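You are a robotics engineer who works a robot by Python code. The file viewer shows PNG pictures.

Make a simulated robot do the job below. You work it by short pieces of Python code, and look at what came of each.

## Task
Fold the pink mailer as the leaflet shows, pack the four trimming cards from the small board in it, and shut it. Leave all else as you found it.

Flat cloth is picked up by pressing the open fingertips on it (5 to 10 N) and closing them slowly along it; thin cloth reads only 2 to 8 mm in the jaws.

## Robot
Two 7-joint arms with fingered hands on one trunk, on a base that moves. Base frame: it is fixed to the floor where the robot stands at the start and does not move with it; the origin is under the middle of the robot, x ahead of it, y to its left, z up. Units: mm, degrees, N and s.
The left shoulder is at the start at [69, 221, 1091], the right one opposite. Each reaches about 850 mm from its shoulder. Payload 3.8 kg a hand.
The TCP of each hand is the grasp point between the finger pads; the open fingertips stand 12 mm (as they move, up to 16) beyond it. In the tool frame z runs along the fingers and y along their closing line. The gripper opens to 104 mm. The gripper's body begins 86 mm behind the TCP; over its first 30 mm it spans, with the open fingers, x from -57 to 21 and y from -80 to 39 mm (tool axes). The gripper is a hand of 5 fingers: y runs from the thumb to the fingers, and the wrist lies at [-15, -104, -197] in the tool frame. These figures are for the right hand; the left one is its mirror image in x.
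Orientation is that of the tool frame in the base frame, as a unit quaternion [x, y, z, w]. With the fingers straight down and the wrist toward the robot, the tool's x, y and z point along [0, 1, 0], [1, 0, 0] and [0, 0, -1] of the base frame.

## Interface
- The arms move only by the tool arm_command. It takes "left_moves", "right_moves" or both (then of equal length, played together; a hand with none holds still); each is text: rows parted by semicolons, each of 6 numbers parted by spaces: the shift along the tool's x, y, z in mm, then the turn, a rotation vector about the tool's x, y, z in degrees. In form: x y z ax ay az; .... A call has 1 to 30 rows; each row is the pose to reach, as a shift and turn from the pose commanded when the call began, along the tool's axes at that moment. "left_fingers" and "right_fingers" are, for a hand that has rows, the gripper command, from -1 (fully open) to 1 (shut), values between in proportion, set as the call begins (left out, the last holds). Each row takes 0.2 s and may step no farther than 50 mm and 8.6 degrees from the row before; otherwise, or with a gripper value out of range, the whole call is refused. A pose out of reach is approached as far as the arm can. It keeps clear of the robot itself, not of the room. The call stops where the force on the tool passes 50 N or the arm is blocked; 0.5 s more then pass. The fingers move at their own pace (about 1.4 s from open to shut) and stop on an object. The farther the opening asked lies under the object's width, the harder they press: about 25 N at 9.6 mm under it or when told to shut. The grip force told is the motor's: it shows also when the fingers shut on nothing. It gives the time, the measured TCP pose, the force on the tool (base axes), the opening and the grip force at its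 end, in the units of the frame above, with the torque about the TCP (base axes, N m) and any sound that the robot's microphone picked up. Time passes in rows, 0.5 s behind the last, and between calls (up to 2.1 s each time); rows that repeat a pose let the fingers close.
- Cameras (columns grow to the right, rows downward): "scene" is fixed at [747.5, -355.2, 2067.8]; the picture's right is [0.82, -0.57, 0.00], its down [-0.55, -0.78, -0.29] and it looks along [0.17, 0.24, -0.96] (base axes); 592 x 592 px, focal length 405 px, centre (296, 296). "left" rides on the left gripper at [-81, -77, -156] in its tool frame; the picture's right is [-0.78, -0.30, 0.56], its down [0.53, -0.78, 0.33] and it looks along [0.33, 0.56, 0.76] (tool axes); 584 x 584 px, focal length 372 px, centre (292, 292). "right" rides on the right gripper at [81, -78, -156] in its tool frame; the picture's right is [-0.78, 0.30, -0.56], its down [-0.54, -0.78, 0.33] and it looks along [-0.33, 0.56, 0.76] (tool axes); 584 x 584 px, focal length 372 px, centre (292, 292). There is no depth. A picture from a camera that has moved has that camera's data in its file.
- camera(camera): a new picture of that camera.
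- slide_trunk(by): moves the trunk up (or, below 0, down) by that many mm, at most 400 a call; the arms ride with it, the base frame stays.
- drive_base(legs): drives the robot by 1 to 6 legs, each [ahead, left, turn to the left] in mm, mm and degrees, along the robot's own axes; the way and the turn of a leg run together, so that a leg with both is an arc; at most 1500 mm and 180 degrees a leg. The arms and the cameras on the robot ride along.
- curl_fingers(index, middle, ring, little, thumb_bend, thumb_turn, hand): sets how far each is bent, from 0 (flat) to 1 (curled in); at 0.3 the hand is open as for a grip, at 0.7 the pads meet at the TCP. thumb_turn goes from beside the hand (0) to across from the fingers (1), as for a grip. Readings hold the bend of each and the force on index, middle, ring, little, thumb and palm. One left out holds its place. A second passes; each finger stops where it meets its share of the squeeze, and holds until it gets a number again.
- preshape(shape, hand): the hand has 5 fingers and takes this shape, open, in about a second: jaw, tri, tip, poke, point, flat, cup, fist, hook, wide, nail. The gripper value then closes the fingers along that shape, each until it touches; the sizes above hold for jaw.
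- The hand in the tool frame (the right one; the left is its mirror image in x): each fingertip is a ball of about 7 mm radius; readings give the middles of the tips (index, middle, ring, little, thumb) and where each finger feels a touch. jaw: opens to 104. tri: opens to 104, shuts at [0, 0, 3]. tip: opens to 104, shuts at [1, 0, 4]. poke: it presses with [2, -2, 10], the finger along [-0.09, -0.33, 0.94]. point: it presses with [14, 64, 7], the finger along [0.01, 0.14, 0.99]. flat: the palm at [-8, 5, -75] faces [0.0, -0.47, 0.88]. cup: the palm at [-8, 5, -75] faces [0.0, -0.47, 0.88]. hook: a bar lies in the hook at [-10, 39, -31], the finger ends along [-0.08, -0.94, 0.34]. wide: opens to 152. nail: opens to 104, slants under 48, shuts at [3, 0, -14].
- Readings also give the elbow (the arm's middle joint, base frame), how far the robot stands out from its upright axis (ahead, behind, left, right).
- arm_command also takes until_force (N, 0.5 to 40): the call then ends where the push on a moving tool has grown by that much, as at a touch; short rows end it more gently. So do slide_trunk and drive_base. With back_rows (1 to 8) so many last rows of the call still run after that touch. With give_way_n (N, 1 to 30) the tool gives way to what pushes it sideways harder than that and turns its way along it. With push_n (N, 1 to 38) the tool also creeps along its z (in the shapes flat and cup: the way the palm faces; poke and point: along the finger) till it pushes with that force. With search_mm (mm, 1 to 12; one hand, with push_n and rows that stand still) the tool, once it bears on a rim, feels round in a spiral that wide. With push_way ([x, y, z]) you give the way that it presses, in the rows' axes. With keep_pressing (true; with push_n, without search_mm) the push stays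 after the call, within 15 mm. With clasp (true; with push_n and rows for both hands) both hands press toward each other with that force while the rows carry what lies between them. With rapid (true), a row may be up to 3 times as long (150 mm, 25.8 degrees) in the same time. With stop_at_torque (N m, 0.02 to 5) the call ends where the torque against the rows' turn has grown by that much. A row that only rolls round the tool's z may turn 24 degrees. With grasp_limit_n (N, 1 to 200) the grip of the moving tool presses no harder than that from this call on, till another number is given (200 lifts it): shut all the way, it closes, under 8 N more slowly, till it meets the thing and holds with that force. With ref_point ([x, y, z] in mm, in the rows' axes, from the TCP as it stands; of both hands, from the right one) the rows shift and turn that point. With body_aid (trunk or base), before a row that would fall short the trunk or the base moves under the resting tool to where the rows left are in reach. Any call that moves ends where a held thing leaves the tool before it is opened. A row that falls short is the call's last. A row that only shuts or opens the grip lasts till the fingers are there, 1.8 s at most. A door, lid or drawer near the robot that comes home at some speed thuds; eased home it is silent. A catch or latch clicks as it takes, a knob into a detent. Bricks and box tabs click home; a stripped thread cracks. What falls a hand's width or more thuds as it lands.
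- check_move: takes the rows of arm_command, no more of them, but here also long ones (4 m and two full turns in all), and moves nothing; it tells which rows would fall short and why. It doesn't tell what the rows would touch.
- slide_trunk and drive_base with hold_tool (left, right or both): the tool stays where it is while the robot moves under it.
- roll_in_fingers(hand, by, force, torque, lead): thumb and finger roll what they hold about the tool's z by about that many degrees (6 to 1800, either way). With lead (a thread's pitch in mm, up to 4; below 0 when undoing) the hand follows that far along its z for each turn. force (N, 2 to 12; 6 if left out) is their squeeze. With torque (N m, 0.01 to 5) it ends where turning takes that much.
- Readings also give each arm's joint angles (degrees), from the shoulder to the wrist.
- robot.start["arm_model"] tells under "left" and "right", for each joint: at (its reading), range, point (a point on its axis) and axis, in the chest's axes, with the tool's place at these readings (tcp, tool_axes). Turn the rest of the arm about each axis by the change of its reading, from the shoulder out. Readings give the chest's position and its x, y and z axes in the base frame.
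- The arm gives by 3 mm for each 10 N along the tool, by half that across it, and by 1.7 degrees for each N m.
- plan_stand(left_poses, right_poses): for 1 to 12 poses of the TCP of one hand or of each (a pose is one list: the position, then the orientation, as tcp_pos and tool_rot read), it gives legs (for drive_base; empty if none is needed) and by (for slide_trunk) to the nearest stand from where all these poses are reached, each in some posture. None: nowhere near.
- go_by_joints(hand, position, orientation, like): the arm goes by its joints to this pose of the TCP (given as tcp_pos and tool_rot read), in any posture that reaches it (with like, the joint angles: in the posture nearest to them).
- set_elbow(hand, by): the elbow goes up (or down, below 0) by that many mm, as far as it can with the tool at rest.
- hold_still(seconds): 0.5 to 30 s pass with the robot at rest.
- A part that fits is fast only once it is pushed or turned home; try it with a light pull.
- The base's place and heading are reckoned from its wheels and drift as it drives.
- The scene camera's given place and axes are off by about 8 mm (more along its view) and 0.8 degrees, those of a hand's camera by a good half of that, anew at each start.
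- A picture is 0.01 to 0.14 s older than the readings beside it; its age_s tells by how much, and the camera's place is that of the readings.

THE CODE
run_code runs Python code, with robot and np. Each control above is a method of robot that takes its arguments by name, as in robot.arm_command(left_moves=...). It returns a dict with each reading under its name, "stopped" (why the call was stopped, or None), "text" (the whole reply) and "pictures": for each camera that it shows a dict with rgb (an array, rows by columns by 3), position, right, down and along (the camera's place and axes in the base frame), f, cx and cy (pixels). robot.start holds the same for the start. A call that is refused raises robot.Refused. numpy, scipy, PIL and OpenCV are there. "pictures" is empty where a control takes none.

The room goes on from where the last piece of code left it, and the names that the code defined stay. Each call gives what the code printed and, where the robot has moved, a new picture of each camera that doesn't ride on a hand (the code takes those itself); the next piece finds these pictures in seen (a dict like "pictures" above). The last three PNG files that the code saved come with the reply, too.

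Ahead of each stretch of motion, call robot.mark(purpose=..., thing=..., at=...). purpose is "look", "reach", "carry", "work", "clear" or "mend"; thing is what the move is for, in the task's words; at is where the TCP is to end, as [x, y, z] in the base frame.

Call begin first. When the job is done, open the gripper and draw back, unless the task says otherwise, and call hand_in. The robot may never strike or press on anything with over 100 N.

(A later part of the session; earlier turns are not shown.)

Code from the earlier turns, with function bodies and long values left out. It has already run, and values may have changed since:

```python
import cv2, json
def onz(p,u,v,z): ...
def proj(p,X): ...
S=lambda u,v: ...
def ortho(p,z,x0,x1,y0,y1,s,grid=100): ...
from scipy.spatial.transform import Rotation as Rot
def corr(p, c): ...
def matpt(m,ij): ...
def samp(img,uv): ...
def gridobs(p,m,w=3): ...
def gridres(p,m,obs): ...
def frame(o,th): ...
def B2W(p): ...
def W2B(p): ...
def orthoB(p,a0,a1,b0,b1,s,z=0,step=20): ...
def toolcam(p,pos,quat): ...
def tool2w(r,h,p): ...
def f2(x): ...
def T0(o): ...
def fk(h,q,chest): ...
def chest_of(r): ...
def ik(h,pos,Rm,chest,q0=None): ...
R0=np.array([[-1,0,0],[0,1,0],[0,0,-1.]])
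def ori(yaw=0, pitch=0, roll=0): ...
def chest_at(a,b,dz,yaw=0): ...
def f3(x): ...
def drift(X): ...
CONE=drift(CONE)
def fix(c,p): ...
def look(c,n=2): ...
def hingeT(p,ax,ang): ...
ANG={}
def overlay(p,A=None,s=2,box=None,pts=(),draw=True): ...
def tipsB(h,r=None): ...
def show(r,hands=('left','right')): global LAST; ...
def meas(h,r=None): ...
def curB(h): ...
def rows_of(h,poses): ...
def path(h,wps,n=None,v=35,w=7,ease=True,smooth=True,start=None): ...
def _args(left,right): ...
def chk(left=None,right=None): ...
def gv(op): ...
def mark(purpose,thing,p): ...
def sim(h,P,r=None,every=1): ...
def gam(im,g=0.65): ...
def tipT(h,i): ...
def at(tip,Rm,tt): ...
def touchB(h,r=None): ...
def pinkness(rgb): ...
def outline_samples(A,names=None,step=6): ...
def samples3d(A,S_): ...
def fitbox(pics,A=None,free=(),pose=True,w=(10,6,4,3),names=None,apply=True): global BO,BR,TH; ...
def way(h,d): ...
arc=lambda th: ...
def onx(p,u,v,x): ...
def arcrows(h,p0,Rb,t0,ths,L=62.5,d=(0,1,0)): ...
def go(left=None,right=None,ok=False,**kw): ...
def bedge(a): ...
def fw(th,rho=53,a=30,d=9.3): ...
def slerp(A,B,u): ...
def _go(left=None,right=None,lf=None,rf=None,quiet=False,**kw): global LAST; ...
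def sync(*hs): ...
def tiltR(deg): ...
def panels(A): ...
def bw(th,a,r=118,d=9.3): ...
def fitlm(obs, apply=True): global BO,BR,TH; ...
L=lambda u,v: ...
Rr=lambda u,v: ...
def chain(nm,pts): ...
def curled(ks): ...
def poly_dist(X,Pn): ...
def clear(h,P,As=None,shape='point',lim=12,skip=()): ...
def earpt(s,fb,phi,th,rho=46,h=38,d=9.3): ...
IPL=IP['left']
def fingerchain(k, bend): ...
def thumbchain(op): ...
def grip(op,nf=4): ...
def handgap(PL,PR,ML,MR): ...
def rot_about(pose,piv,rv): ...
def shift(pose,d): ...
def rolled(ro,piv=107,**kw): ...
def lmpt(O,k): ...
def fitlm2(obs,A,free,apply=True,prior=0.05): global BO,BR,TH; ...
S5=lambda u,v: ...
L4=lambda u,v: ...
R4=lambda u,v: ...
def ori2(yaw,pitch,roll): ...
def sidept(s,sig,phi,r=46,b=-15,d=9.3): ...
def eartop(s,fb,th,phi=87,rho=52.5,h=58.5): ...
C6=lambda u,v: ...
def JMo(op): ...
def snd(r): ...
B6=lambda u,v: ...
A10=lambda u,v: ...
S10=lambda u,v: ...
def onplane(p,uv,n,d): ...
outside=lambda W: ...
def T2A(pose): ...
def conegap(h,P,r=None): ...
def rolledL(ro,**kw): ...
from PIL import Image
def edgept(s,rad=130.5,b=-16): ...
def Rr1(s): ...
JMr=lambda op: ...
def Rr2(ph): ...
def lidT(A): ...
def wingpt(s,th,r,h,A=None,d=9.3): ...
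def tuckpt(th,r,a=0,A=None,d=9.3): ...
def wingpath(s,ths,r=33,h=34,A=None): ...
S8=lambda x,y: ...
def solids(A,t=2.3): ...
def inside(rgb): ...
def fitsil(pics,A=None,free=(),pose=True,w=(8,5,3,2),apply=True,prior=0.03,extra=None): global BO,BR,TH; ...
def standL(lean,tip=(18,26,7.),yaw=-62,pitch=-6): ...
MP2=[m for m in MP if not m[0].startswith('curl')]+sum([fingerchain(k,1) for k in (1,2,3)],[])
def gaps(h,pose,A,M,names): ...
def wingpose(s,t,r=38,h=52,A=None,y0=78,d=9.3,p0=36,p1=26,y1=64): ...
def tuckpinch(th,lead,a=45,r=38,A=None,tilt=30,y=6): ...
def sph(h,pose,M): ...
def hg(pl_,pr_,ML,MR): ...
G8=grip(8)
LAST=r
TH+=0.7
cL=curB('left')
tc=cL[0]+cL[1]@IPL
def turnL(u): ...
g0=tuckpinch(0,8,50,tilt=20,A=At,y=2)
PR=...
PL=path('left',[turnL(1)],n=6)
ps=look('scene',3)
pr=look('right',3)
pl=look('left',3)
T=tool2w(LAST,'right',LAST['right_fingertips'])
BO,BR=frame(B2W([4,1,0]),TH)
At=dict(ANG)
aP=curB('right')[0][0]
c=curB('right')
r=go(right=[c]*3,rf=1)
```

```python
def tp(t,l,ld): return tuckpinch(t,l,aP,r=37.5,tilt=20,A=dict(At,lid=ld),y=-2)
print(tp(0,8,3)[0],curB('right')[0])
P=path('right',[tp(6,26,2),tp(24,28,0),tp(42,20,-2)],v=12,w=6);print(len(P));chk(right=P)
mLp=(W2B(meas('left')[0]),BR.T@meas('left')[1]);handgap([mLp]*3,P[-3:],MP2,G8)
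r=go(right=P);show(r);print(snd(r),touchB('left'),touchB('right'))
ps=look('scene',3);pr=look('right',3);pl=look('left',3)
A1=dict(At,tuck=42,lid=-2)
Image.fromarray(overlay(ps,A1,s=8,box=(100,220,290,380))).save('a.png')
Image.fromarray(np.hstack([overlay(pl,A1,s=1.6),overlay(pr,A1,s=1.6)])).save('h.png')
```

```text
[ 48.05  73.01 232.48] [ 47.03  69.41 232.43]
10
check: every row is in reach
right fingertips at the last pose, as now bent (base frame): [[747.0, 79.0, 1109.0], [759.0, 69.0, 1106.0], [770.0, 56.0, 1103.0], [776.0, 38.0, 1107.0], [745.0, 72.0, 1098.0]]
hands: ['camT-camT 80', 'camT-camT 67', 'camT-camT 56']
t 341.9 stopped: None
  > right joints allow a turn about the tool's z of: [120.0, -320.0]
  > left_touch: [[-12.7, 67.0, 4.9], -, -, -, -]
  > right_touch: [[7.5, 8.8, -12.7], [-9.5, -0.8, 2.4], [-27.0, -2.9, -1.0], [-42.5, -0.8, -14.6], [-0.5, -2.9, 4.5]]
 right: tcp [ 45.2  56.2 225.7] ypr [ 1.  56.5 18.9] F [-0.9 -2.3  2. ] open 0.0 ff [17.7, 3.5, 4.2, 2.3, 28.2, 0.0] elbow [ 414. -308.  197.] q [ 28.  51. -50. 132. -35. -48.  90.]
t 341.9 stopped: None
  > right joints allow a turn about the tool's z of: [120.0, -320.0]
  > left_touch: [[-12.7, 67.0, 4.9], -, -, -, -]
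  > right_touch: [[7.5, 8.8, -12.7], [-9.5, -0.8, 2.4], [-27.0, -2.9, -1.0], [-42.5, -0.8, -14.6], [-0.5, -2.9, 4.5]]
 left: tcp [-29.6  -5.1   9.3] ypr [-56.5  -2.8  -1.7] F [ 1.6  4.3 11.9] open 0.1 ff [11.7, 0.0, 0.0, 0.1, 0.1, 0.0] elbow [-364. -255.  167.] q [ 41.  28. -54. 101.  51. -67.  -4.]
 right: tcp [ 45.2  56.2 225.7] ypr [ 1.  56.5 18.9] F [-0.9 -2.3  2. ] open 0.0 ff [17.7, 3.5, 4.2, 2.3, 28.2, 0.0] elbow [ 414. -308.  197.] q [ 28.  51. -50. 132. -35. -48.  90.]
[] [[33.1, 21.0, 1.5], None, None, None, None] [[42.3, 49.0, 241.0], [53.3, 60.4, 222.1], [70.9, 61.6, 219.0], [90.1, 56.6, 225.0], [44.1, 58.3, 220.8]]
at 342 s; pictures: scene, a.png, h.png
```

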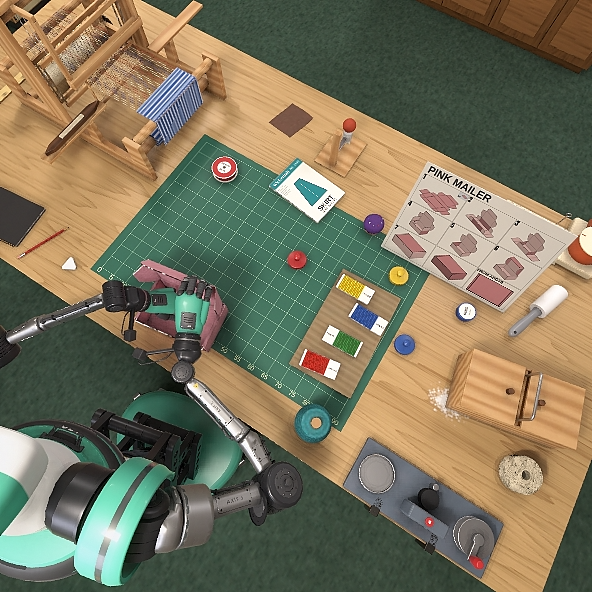

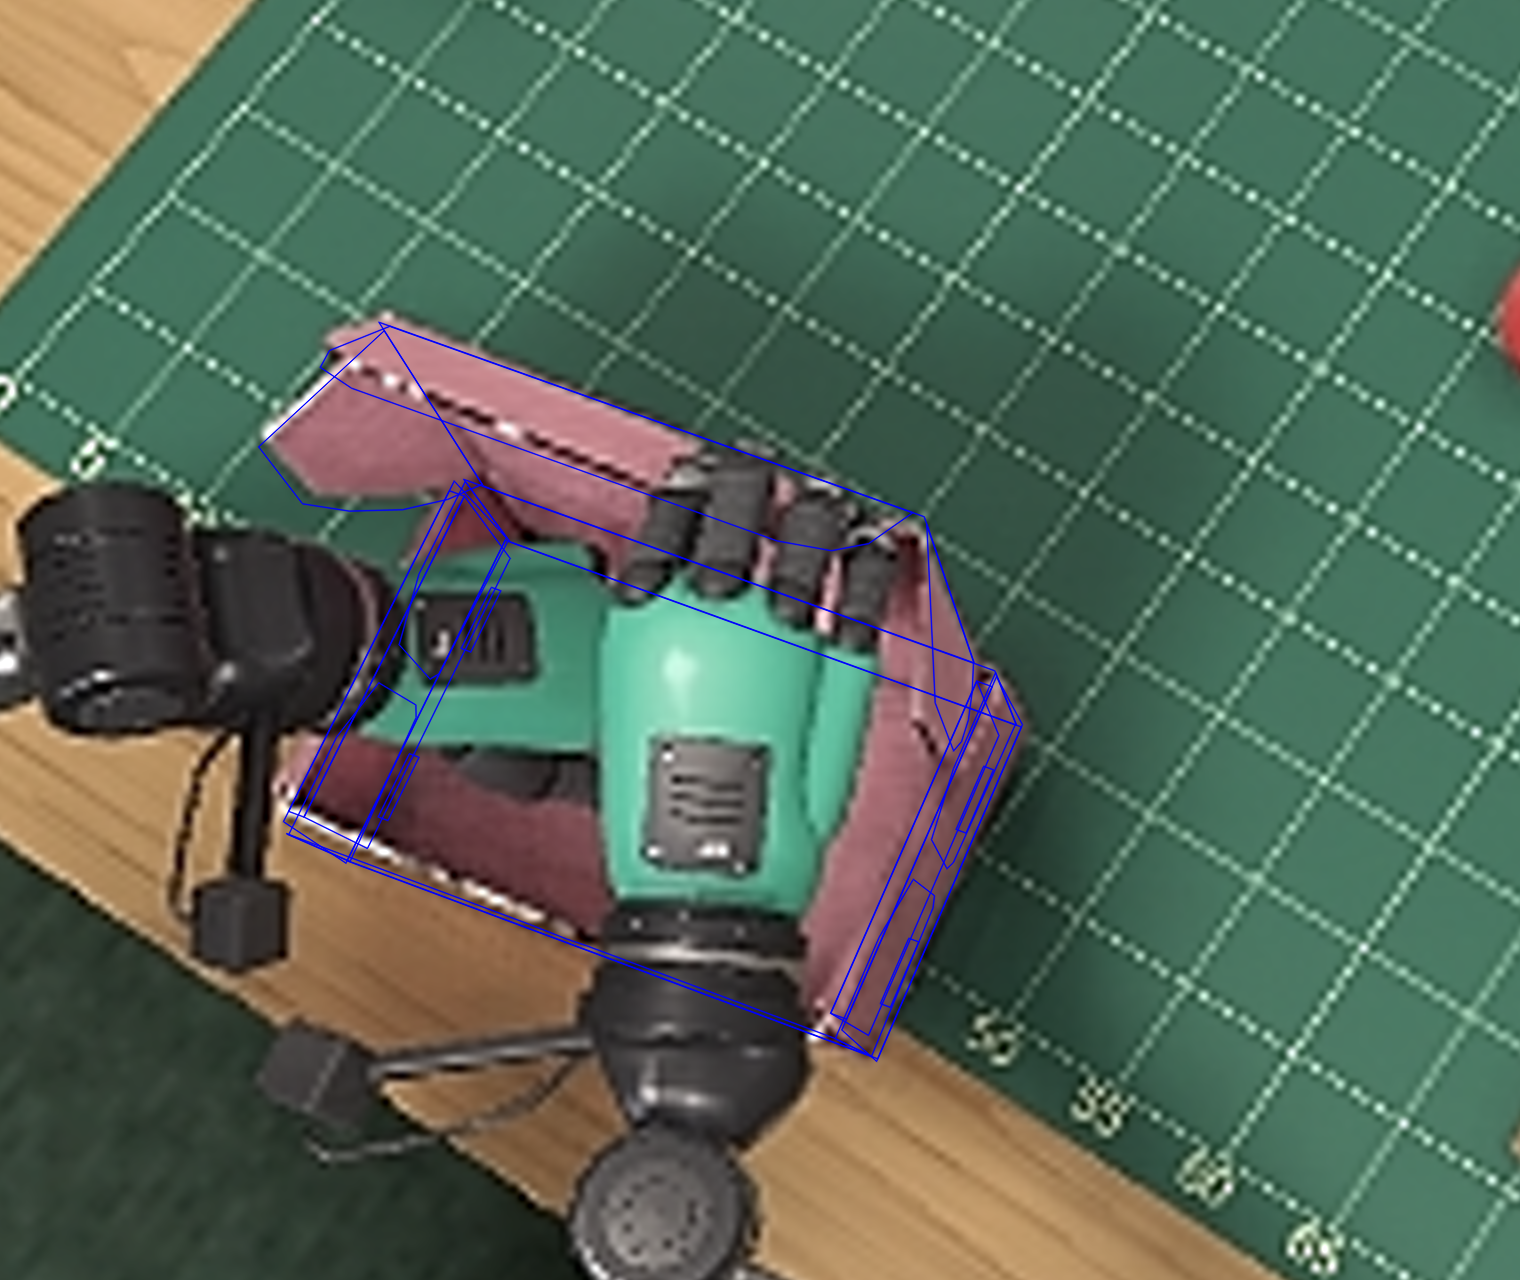

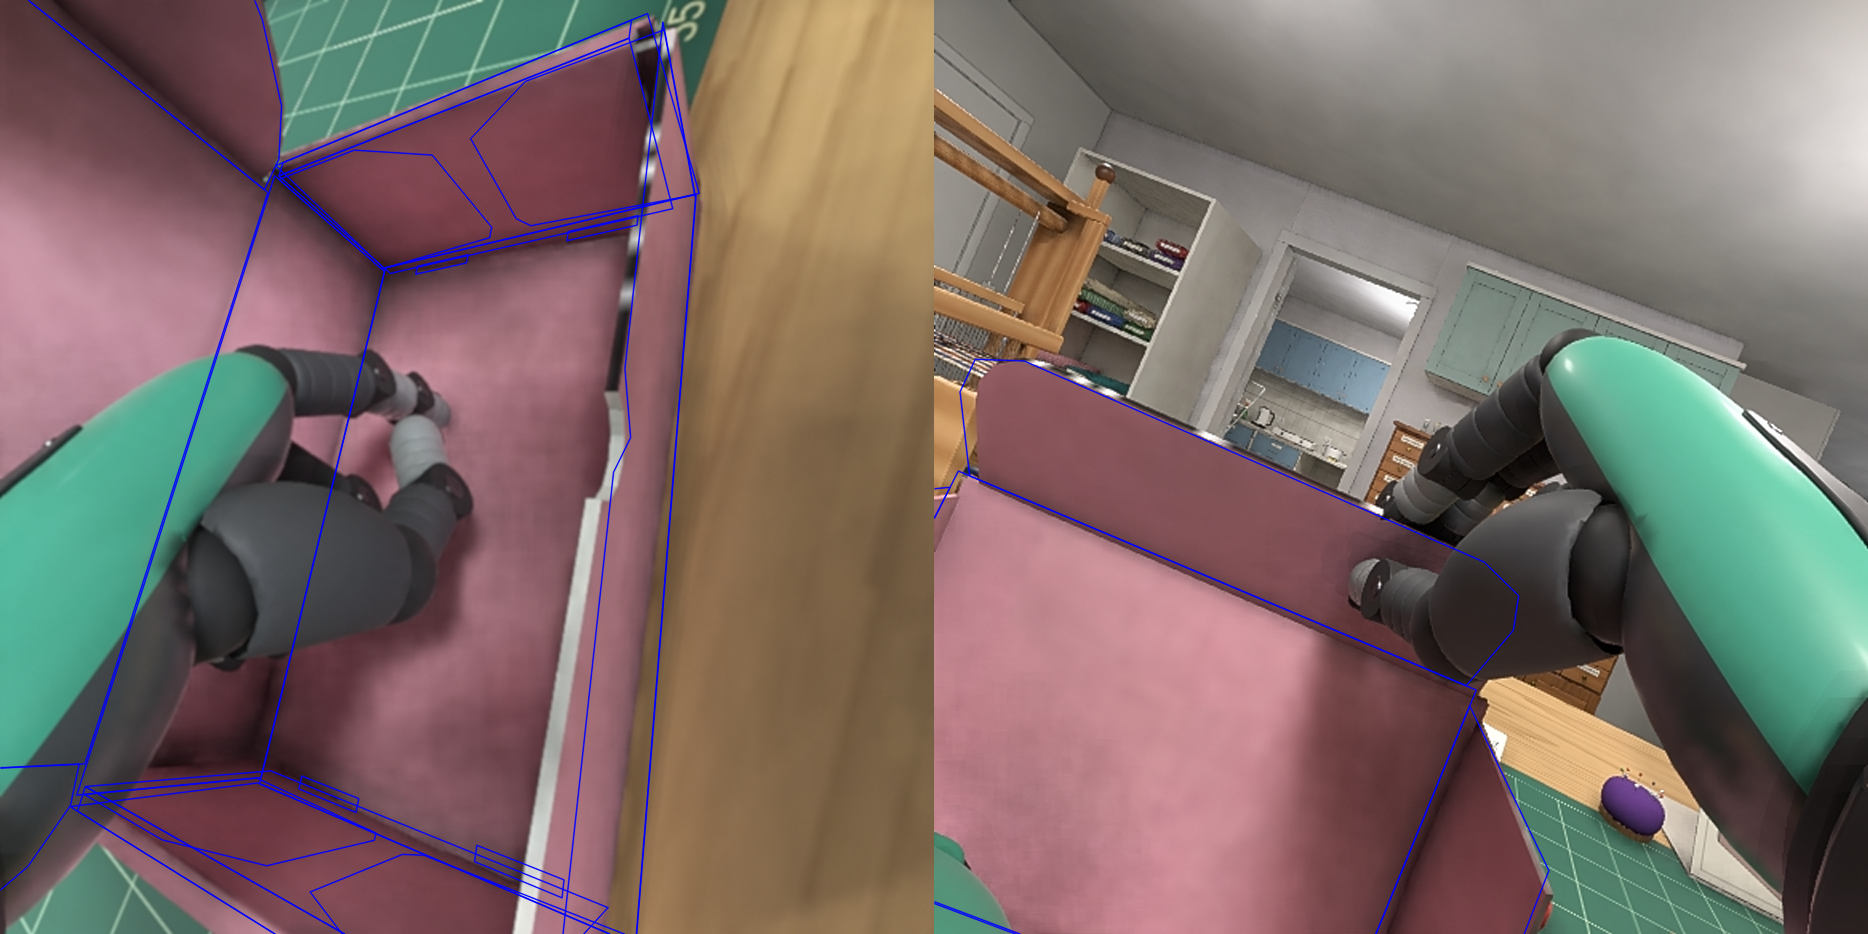

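```python
W=[tp(62,6,-4),tp(82,-7,-6),tp(102,-19,-7)]
P=path('right',W,v=10,w=5);print(len(P));chk(right=P);sim('right',W)
mLp=(W2B(meas('left')[0]),BR.T@meas('left')[1]);handgap([mLp]*3,W,MP2,G8);print(gaps('left',mLp,dict(At,tuck=102,lid=-7),MP2,('tuck',)),gaps('right',W[-1],dict(At,tuck=102,lid=-7),G8,('wR','lid')))
assert hg(mLp,W[-1],MP2,G8)>15
r=go(right=P);show(r);print(snd(r),touchB('left'),touchB('right'))
ps=look('scene',3);pr=look('right',3);pl=look('left',3)
A1=dict(At,tuck=100,lid=-7)
Image.fromarray(overlay(ps,A1,s=8,box=(100,220,290,380))).save('a.png')
Image.fromarray(np.hstack([overlay(pl,A1,s=1.6),overlay(pr,A1,s=1.6)])).save('h.png')
```

```text
5
check: every row is in reach
right fingertips at the last pose, as now bent (base frame): [[743.0, 76.0, 1079.0], [754.0, 66.0, 1076.0], [765.0, 52.0, 1072.0], [771.0, 34.0, 1076.0], [741.0, 70.0, 1067.0]]
1 [ 48.  54. 217.] 0.0 [ 24.  50. -50. 130. -47. -46.  98.] elbow [ 410. -324.  187.] d 318
2 [ 48.  53. 205.] 0.0 [ 21.  49. -51. 127. -61. -45. 106.] elbow [ 406. -333.  178.] d 333
3 [ 48.  53. 193.] 0.0 [ 20.  48. -54. 121. -79. -47. 119.] elbow [ 401. -334.  173.] d 359
hands: ['camT-camT 43', 'camT-camT 33', 'camT-camT 32']
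{'tuck': (23, 'palm', 162)} {'wR': (20, 'f3T', 201), 'lid': (20, 'f2T', 199)}
t 343.4 stopped: None
  > right joints allow a turn about the tool's z of: [130.0, -130.0]
  > left_touch: [[-11.5, 68.2, 4.7], -, -, -, -]
  > right_touch: [[4.9, 0.0, 4.6], [-11.5, -0.4, 4.2], [-29.0, 0.8, 0.6], [-43.5, -1.0, -11.8], [-0.3, -2.9, 2.3]]
 right: tcp [ 45.5  50.  198.2] ypr [ 3.1 73.7 16.8] F [-4.2 -0.9 10.1] open 0.0 ff [13.3, 6.7, 9.9, 3.2, 22.8, 0.0] elbow [ 398. -342.  165.] q [ 18.  47. -52. 122. -80. -45. 117.]
t 343.4 stopped: None
  > right joints allow a turn about the tool's z of: [130.0, -130.0]
  > left_touch: [[-11.5, 68.2, 4.7], -, -, -, -]
  > right_touch: [[4.9, 0.0, 4.6], [-11.5, -0.4, 4.2], [-29.0, 0.8, 0.6], [-43.5, -1.0, -11.8], [-0.3, -2.9, 2.3]]
 left: tcp [-30.2  -3.9   8.7] ypr [-56.5  -2.8  -1.7] F [ 1.3  3.2 11.6] open 96.2 ff [11.0, 0.1, 0.1, 0.0, 0.1, 0.0] elbow [-364. -255.  167.] q [ 40.  28. -54. 101.  51. -67.  -4.]
 right: tcp [ 45.5  50.  198.2] ypr [ 3.1 73.7 16.8] F [-4.2 -0.9 10.1] open 0.0 ff [13.3, 6.7, 9.9, 3.2, 22.8, 0.0] elbow [ 398. -342.  165.] q [ 18.  47. -52. 122. -80. -45. 117.]
[] [[32.8, 23.9, 1.0], None, None, None, None] [[39.3, 52.5, 197.4], [54.9, 57.4, 195.8], [72.5, 60.3, 196.4], [90.4, 53.4, 196.9], [45.0, 51.3, 194.8]]
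at 343 s; pictures: scene, a.png, h.png
```

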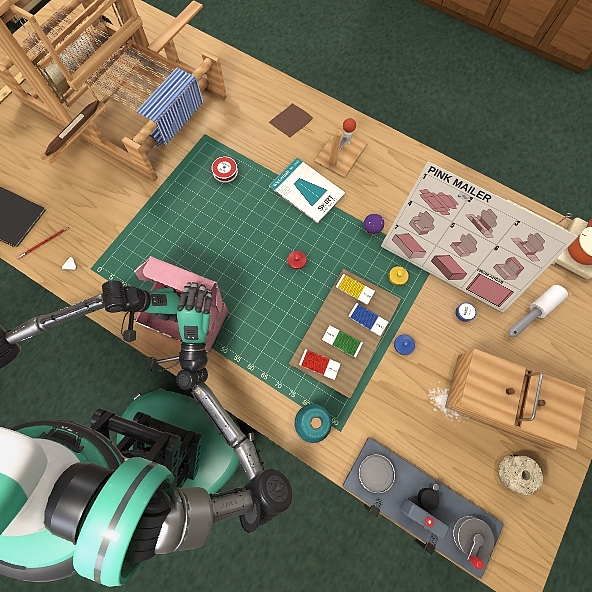

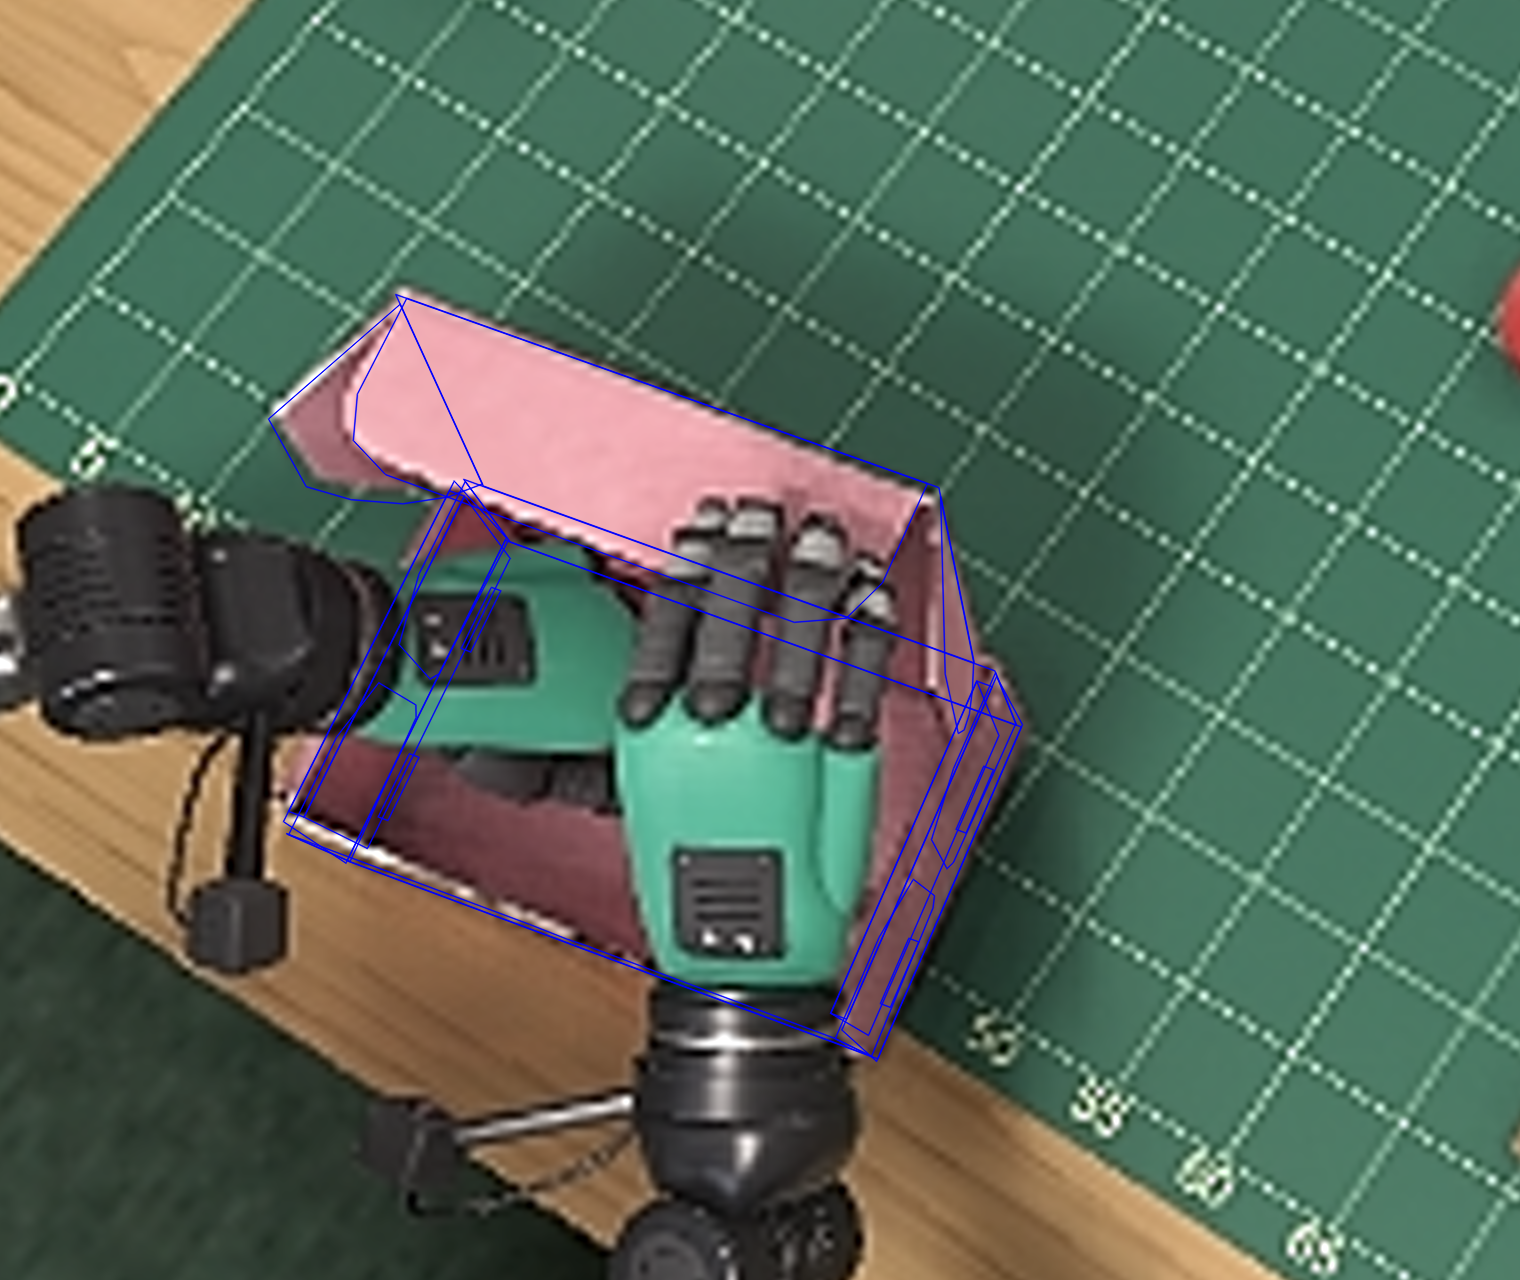

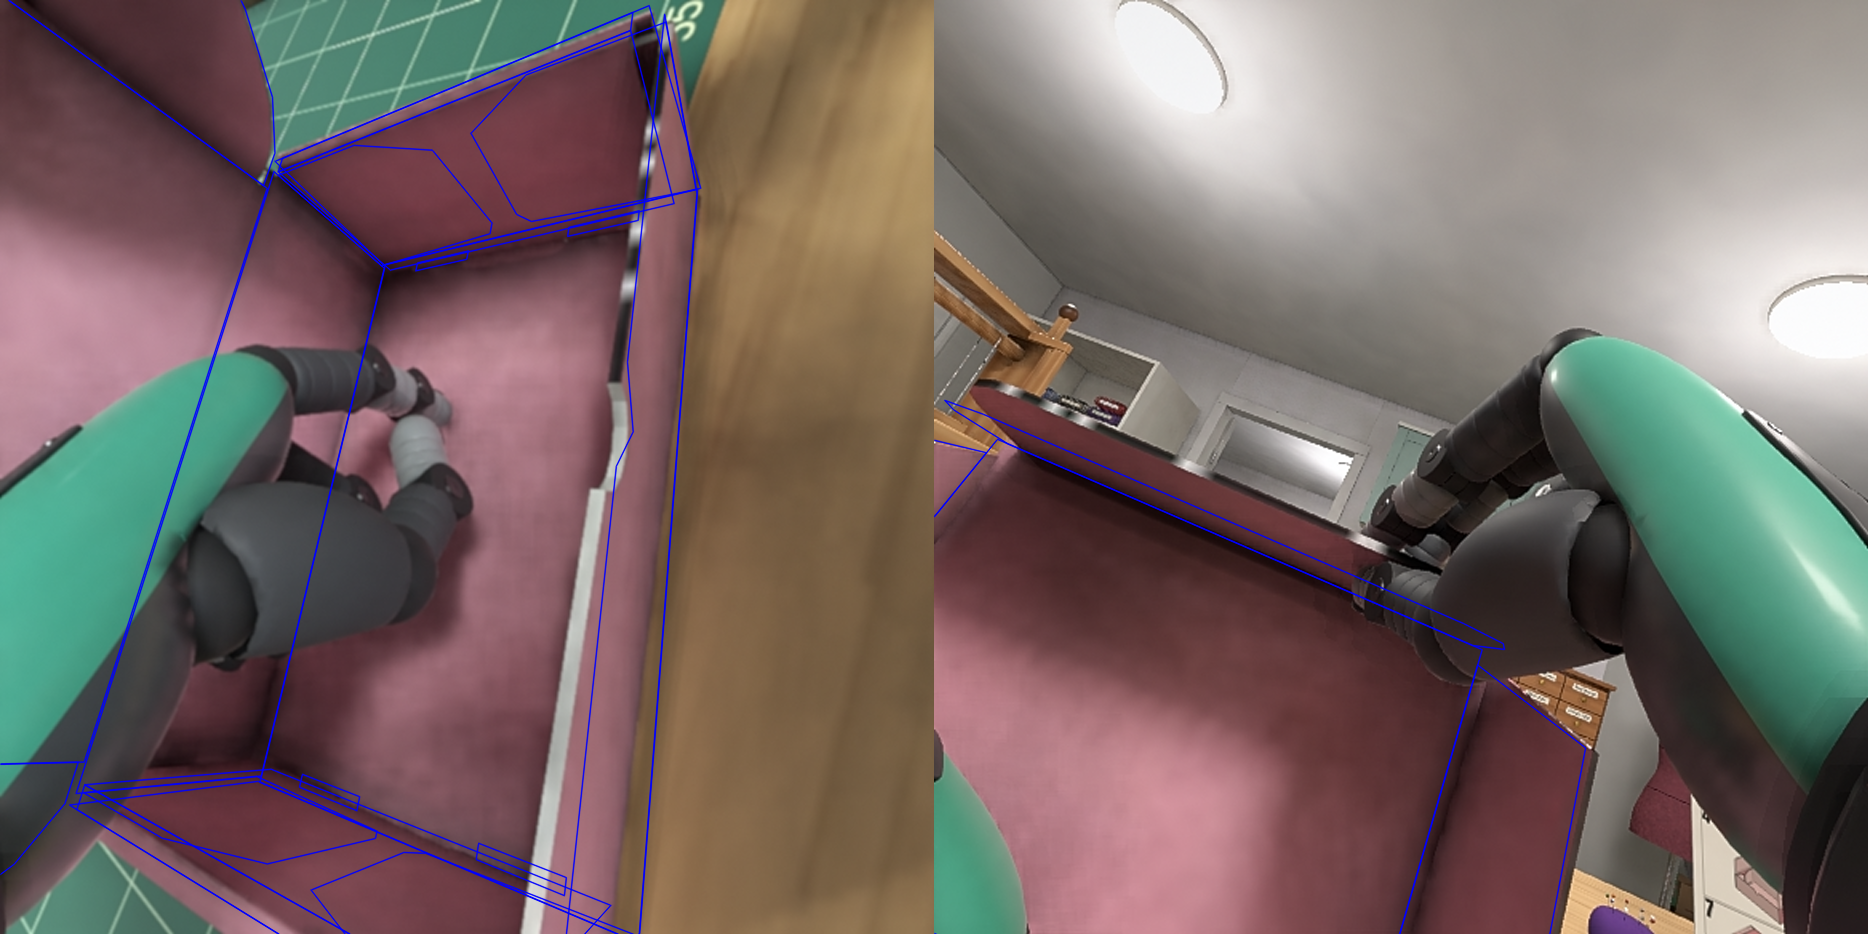

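```python
ps=look('scene',6)
Image.fromarray(overlay(ps,s=11,box=(280,255,420,405),draw=False)).save('a.png')
im=orthoB(ps,300,640,-130,330,3.4,z=18,step=20);Image.fromarray(im).save('b.png')
print(TH,W2B(CONE))
for h in ('left','right'):
    q,e,pts=ik(h,*meas(h),chest_of(LAST),np.array(LAST[h+'_joint angles']));print(h,W2B(pts[1]).round())
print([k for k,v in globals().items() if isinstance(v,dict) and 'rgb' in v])
```

```text
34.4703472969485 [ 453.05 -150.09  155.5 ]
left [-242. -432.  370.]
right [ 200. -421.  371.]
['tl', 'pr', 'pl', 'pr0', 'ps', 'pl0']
at 343 s; pictures: a.png, b.png
```

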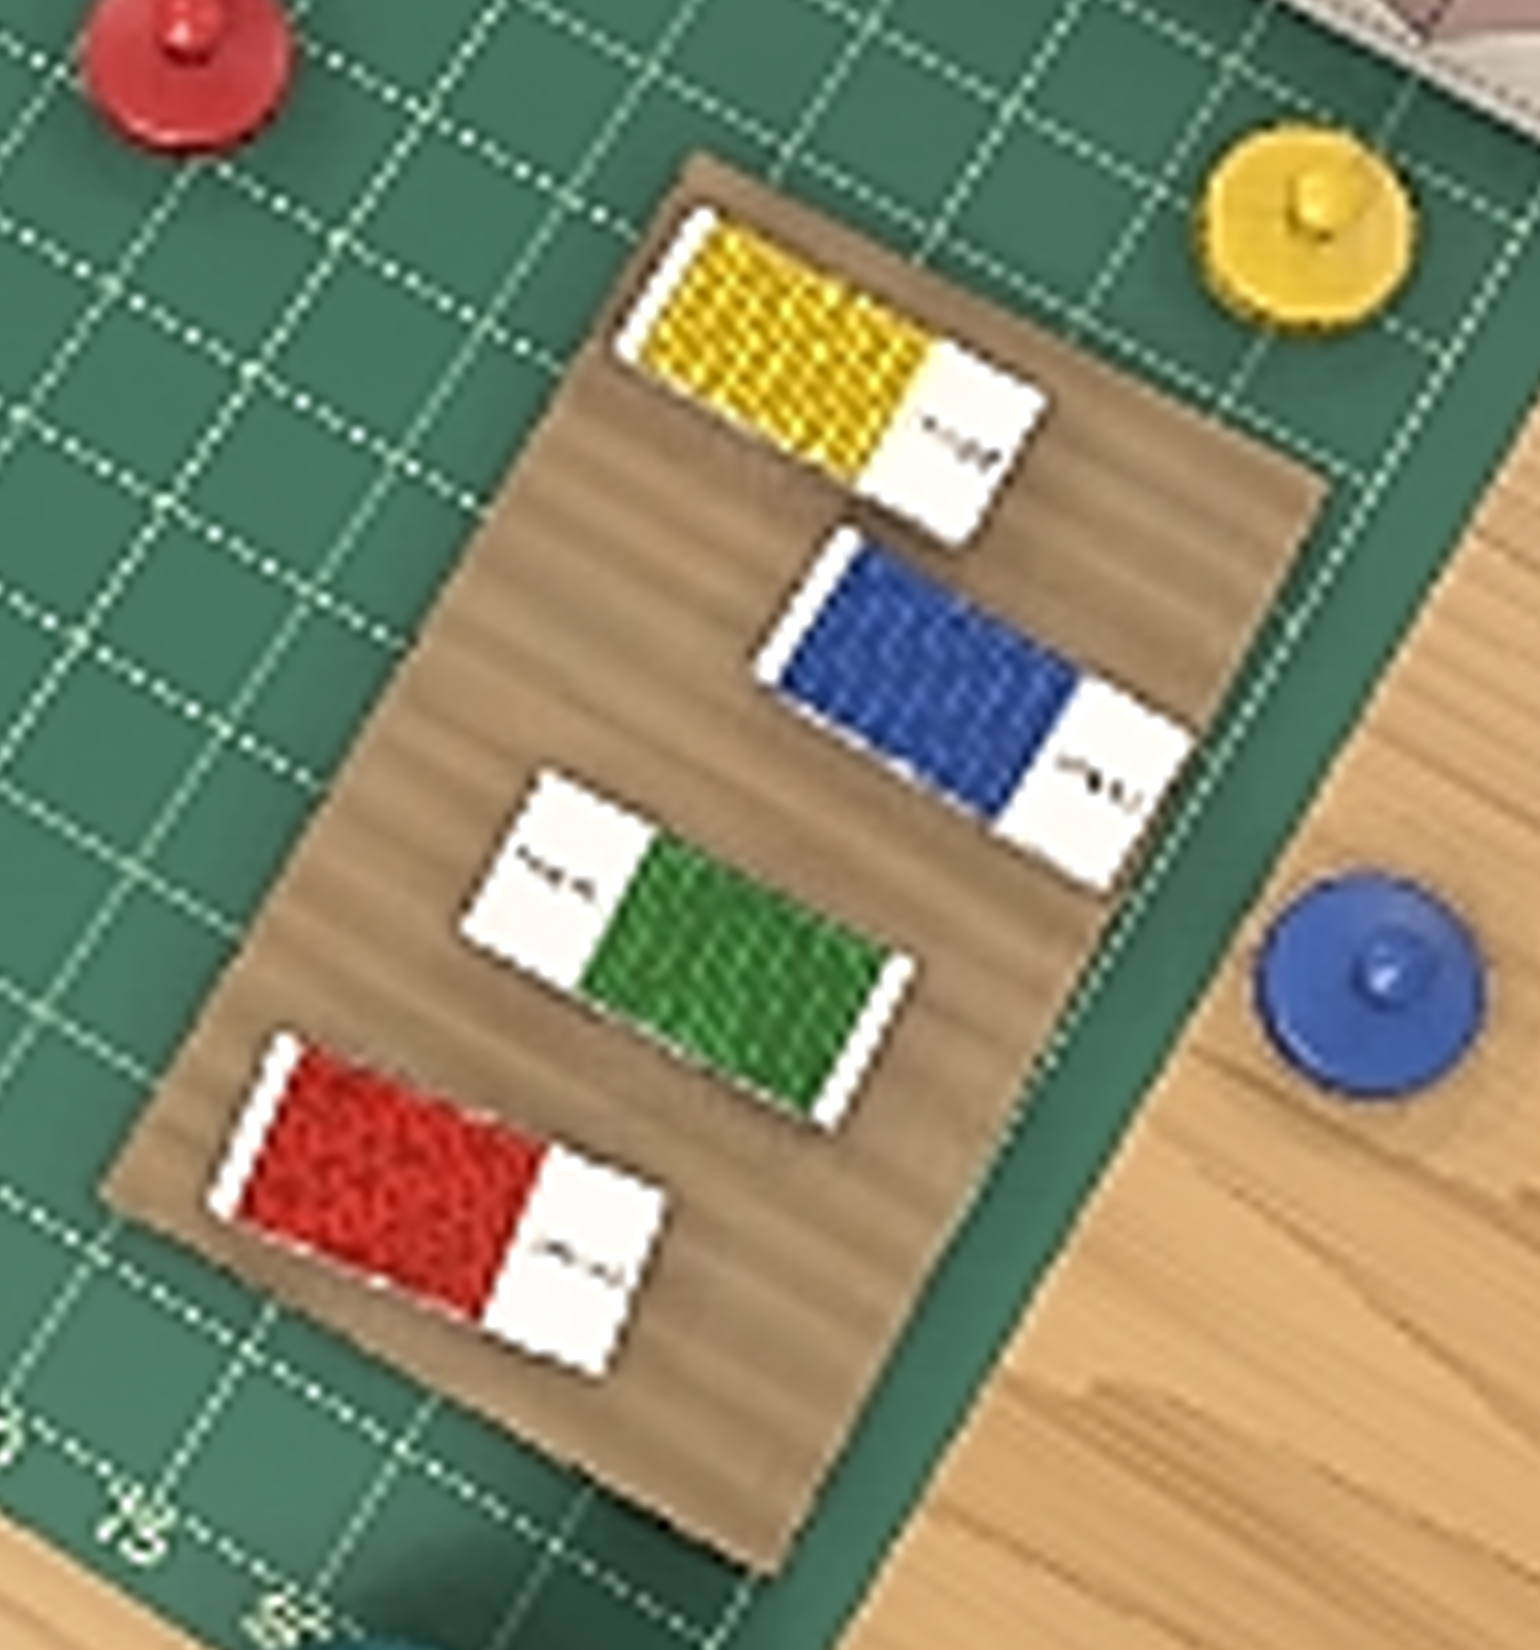

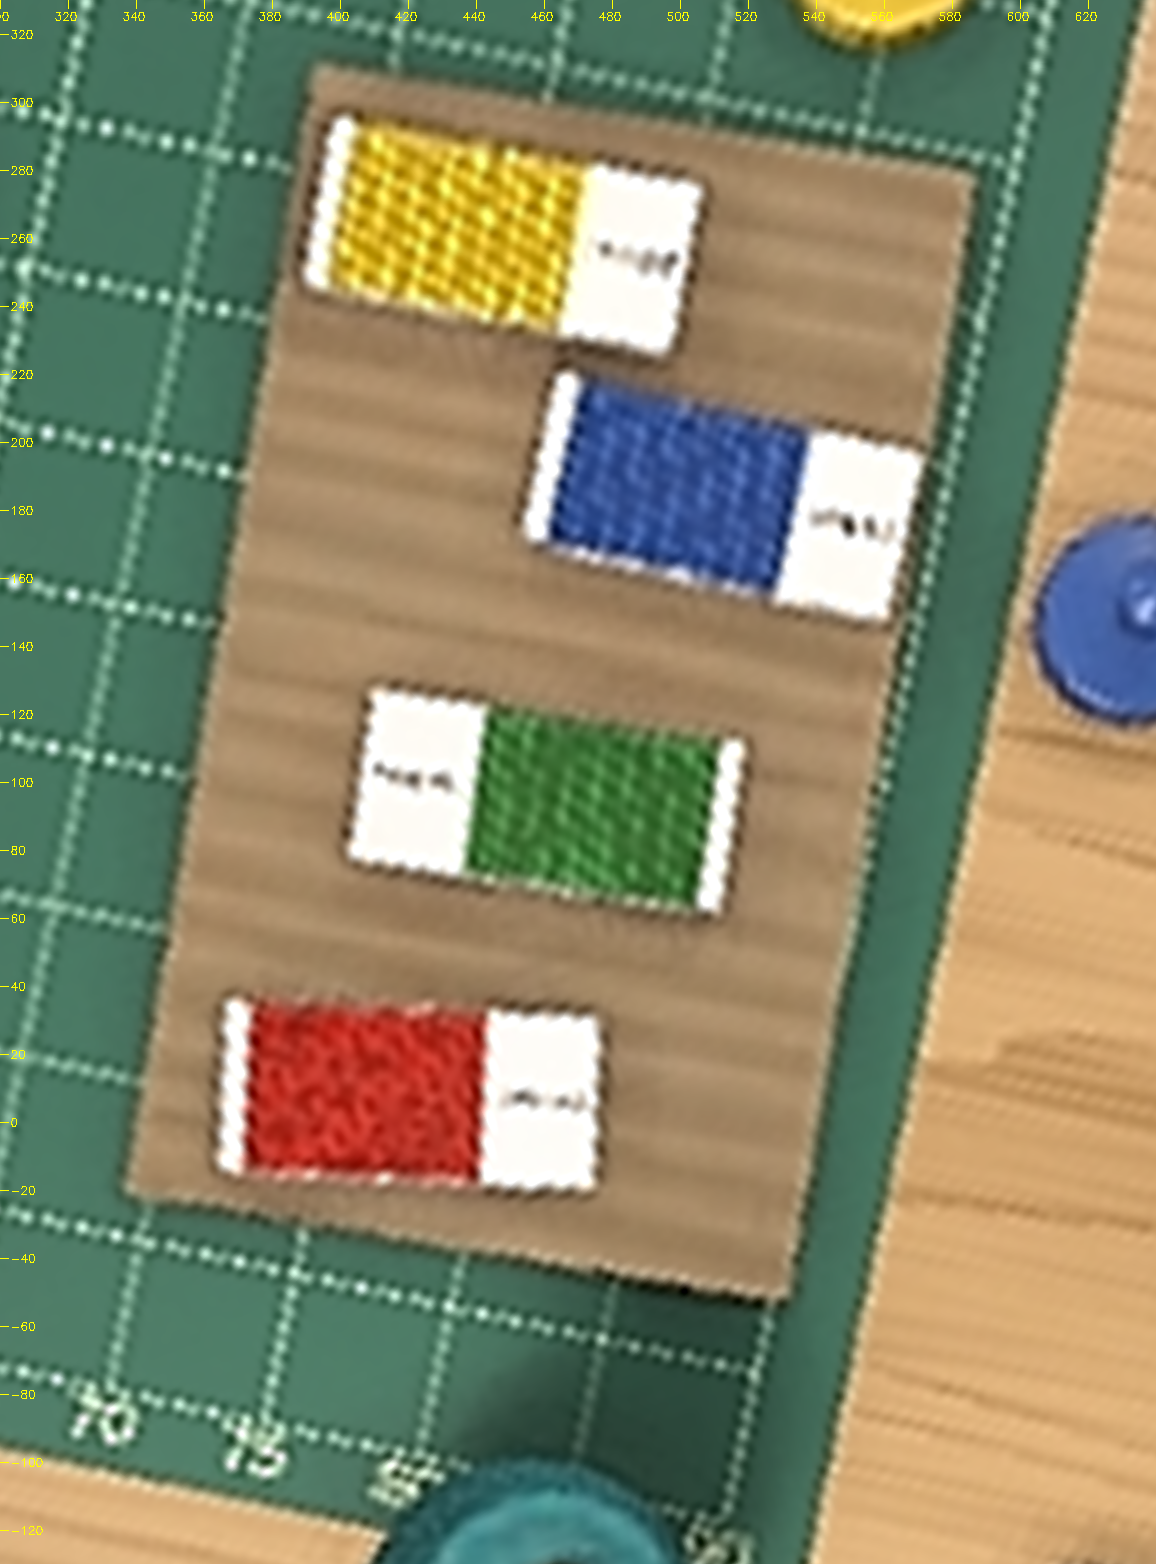

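```python
import inspect
ps=look('scene',4);pl=look('left',2);pr=look('right',2)
from PIL import Image
Image.fromarray(cv2.resize(ps['rgb'],None,fx=2.5,fy=2.5,interpolation=cv2.INTER_CUBIC)).save('/tmp/a.png')
Image.fromarray(orthoB(ps,300,680,-100,380,3,18)).save('/tmp/b.png')
Image.fromarray(np.hstack([overlay(pl,s=1.6,draw=False),overlay(pr,s=1.6,draw=False)])).save('/tmp/c.png')
show(LAST)
print(LAST['text'])
```

```text
t 343.4 stopped: None
  > right joints allow a turn about the tool's z of: [130.0, -130.0]
  > left_touch: [[-11.5, 68.2, 4.7], -, -, -, -]
  > right_touch: [[4.9, 0.0, 4.6], [-11.5, -0.4, 4.2], [-29.0, 0.8, 0.6], [-43.5, -1.0, -11.8], [-0.3, -2.9, 2.3]]
 left: tcp [-30.2  -3.9   8.7] ypr [-56.5  -2.8  -1.7] F [ 1.3  3.2 11.6] open 96.2 ff [11.0, 0.1, 0.1, 0.0, 0.1, 0.0] elbow [-364. -255.  167.] q [ 40.  28. -54. 101.  51. -67.  -4.]
 right: tcp [ 45.5  50.  198.2] ypr [ 3.1 73.7 16.8] F [-4.2 -0.9 10.1] open 0.0 ff [13.3, 6.7, 9.9, 3.2, 22.8, 0.0] elbow [ 398. -342.  165.] q [ 18.  47. -52. 122. -80. -45. 117.]
time_s: 343.4
left_tcp_pos: [652.3, 100.1, 891.1]
left_tool_rot: [0.828, 0.559, -0.026, -0.012]
left_wrist_force: [3.4, 0.7, 11.6]
left_wrist_torque: [-0.4, -0.66, 0.15]
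left_opening: 96.2
left_gripper_force: 0.1
left_shape: point
left_bend: [0.29, 1.0, 1.0, 1.0, 0.99, 0.87]
left_finger forces: [11.0, 0.1, 0.1, 0.0, 0.1, 0.0]
left_fingertips: [[-13.3, 61.8, 0.2], [9.9, -7.0, -56.8], [25.2, -9.9, -62.2], [36.7, -10.5, -67.2], [-18.3, 31.1, -27.0]]
left_touch: [[-11.5, 68.2, 4.7], -, -, -, -]
left_joint angles: [40.5, 28.5, -54.2, 101.1, 51.1, -66.9, -4.2]
left_elbow: [256.3, 233.5, 1049.0]
right_tcp_pos: [739.6, 68.2, 1080.6]
right_tool_rot: [0.271, 0.749, 0.584, 0.157]
right_wrist_force: [-3.1, 3.0, 10.1]
right_wrist_torque: [-0.22, -0.37, -0.01]
right_opening: 0.0
right_gripper_force: 25.3
right_shape: jaw
right_bend: [0.7, 0.71, 0.71, 0.71, 0.7, 1.0]
right_finger forces: [13.3, 6.7, 9.9, 3.2, 22.8, 0.0]
right_fingertips: [[5.1, 3.7, 4.4], [-10.8, 5.6, 4.3], [-29.4, 5.0, 1.4], [-43.8, 3.3, -12.0], [-0.1, -8.0, 3.6]]
right_touch: [[4.9, 0.0, 4.6], [-11.5, -0.4, 4.2], [-29.0, 0.8, 0.6], [-43.5, -1.0, -11.8], [-0.3, -2.9, 2.3]]
right_joint angles: [18.1, 47.2, -51.5, 121.7, -79.6, -44.8, 116.8]
right_elbow: [616.1, -443.8, 1047.6]
right joints allow a turn about the tool's z of: [130.0, -130.0]
trunk travel left (down, up): [-325.0, 131.0]
robot x, y, heading: [290.7, -161.2, 36.0]
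stands out: [517.0, 393.0, 416.0, 494.0]
chest position: [277.3, -169.9, 1254.5]
chest axes: [[0.8093, 0.5857, -0.0454], [-0.5863, 0.8101, -0.0007], [0.0363, 0.0272, 0.999]]
at 343 s; pictures: a.png, b.png, c.png
```

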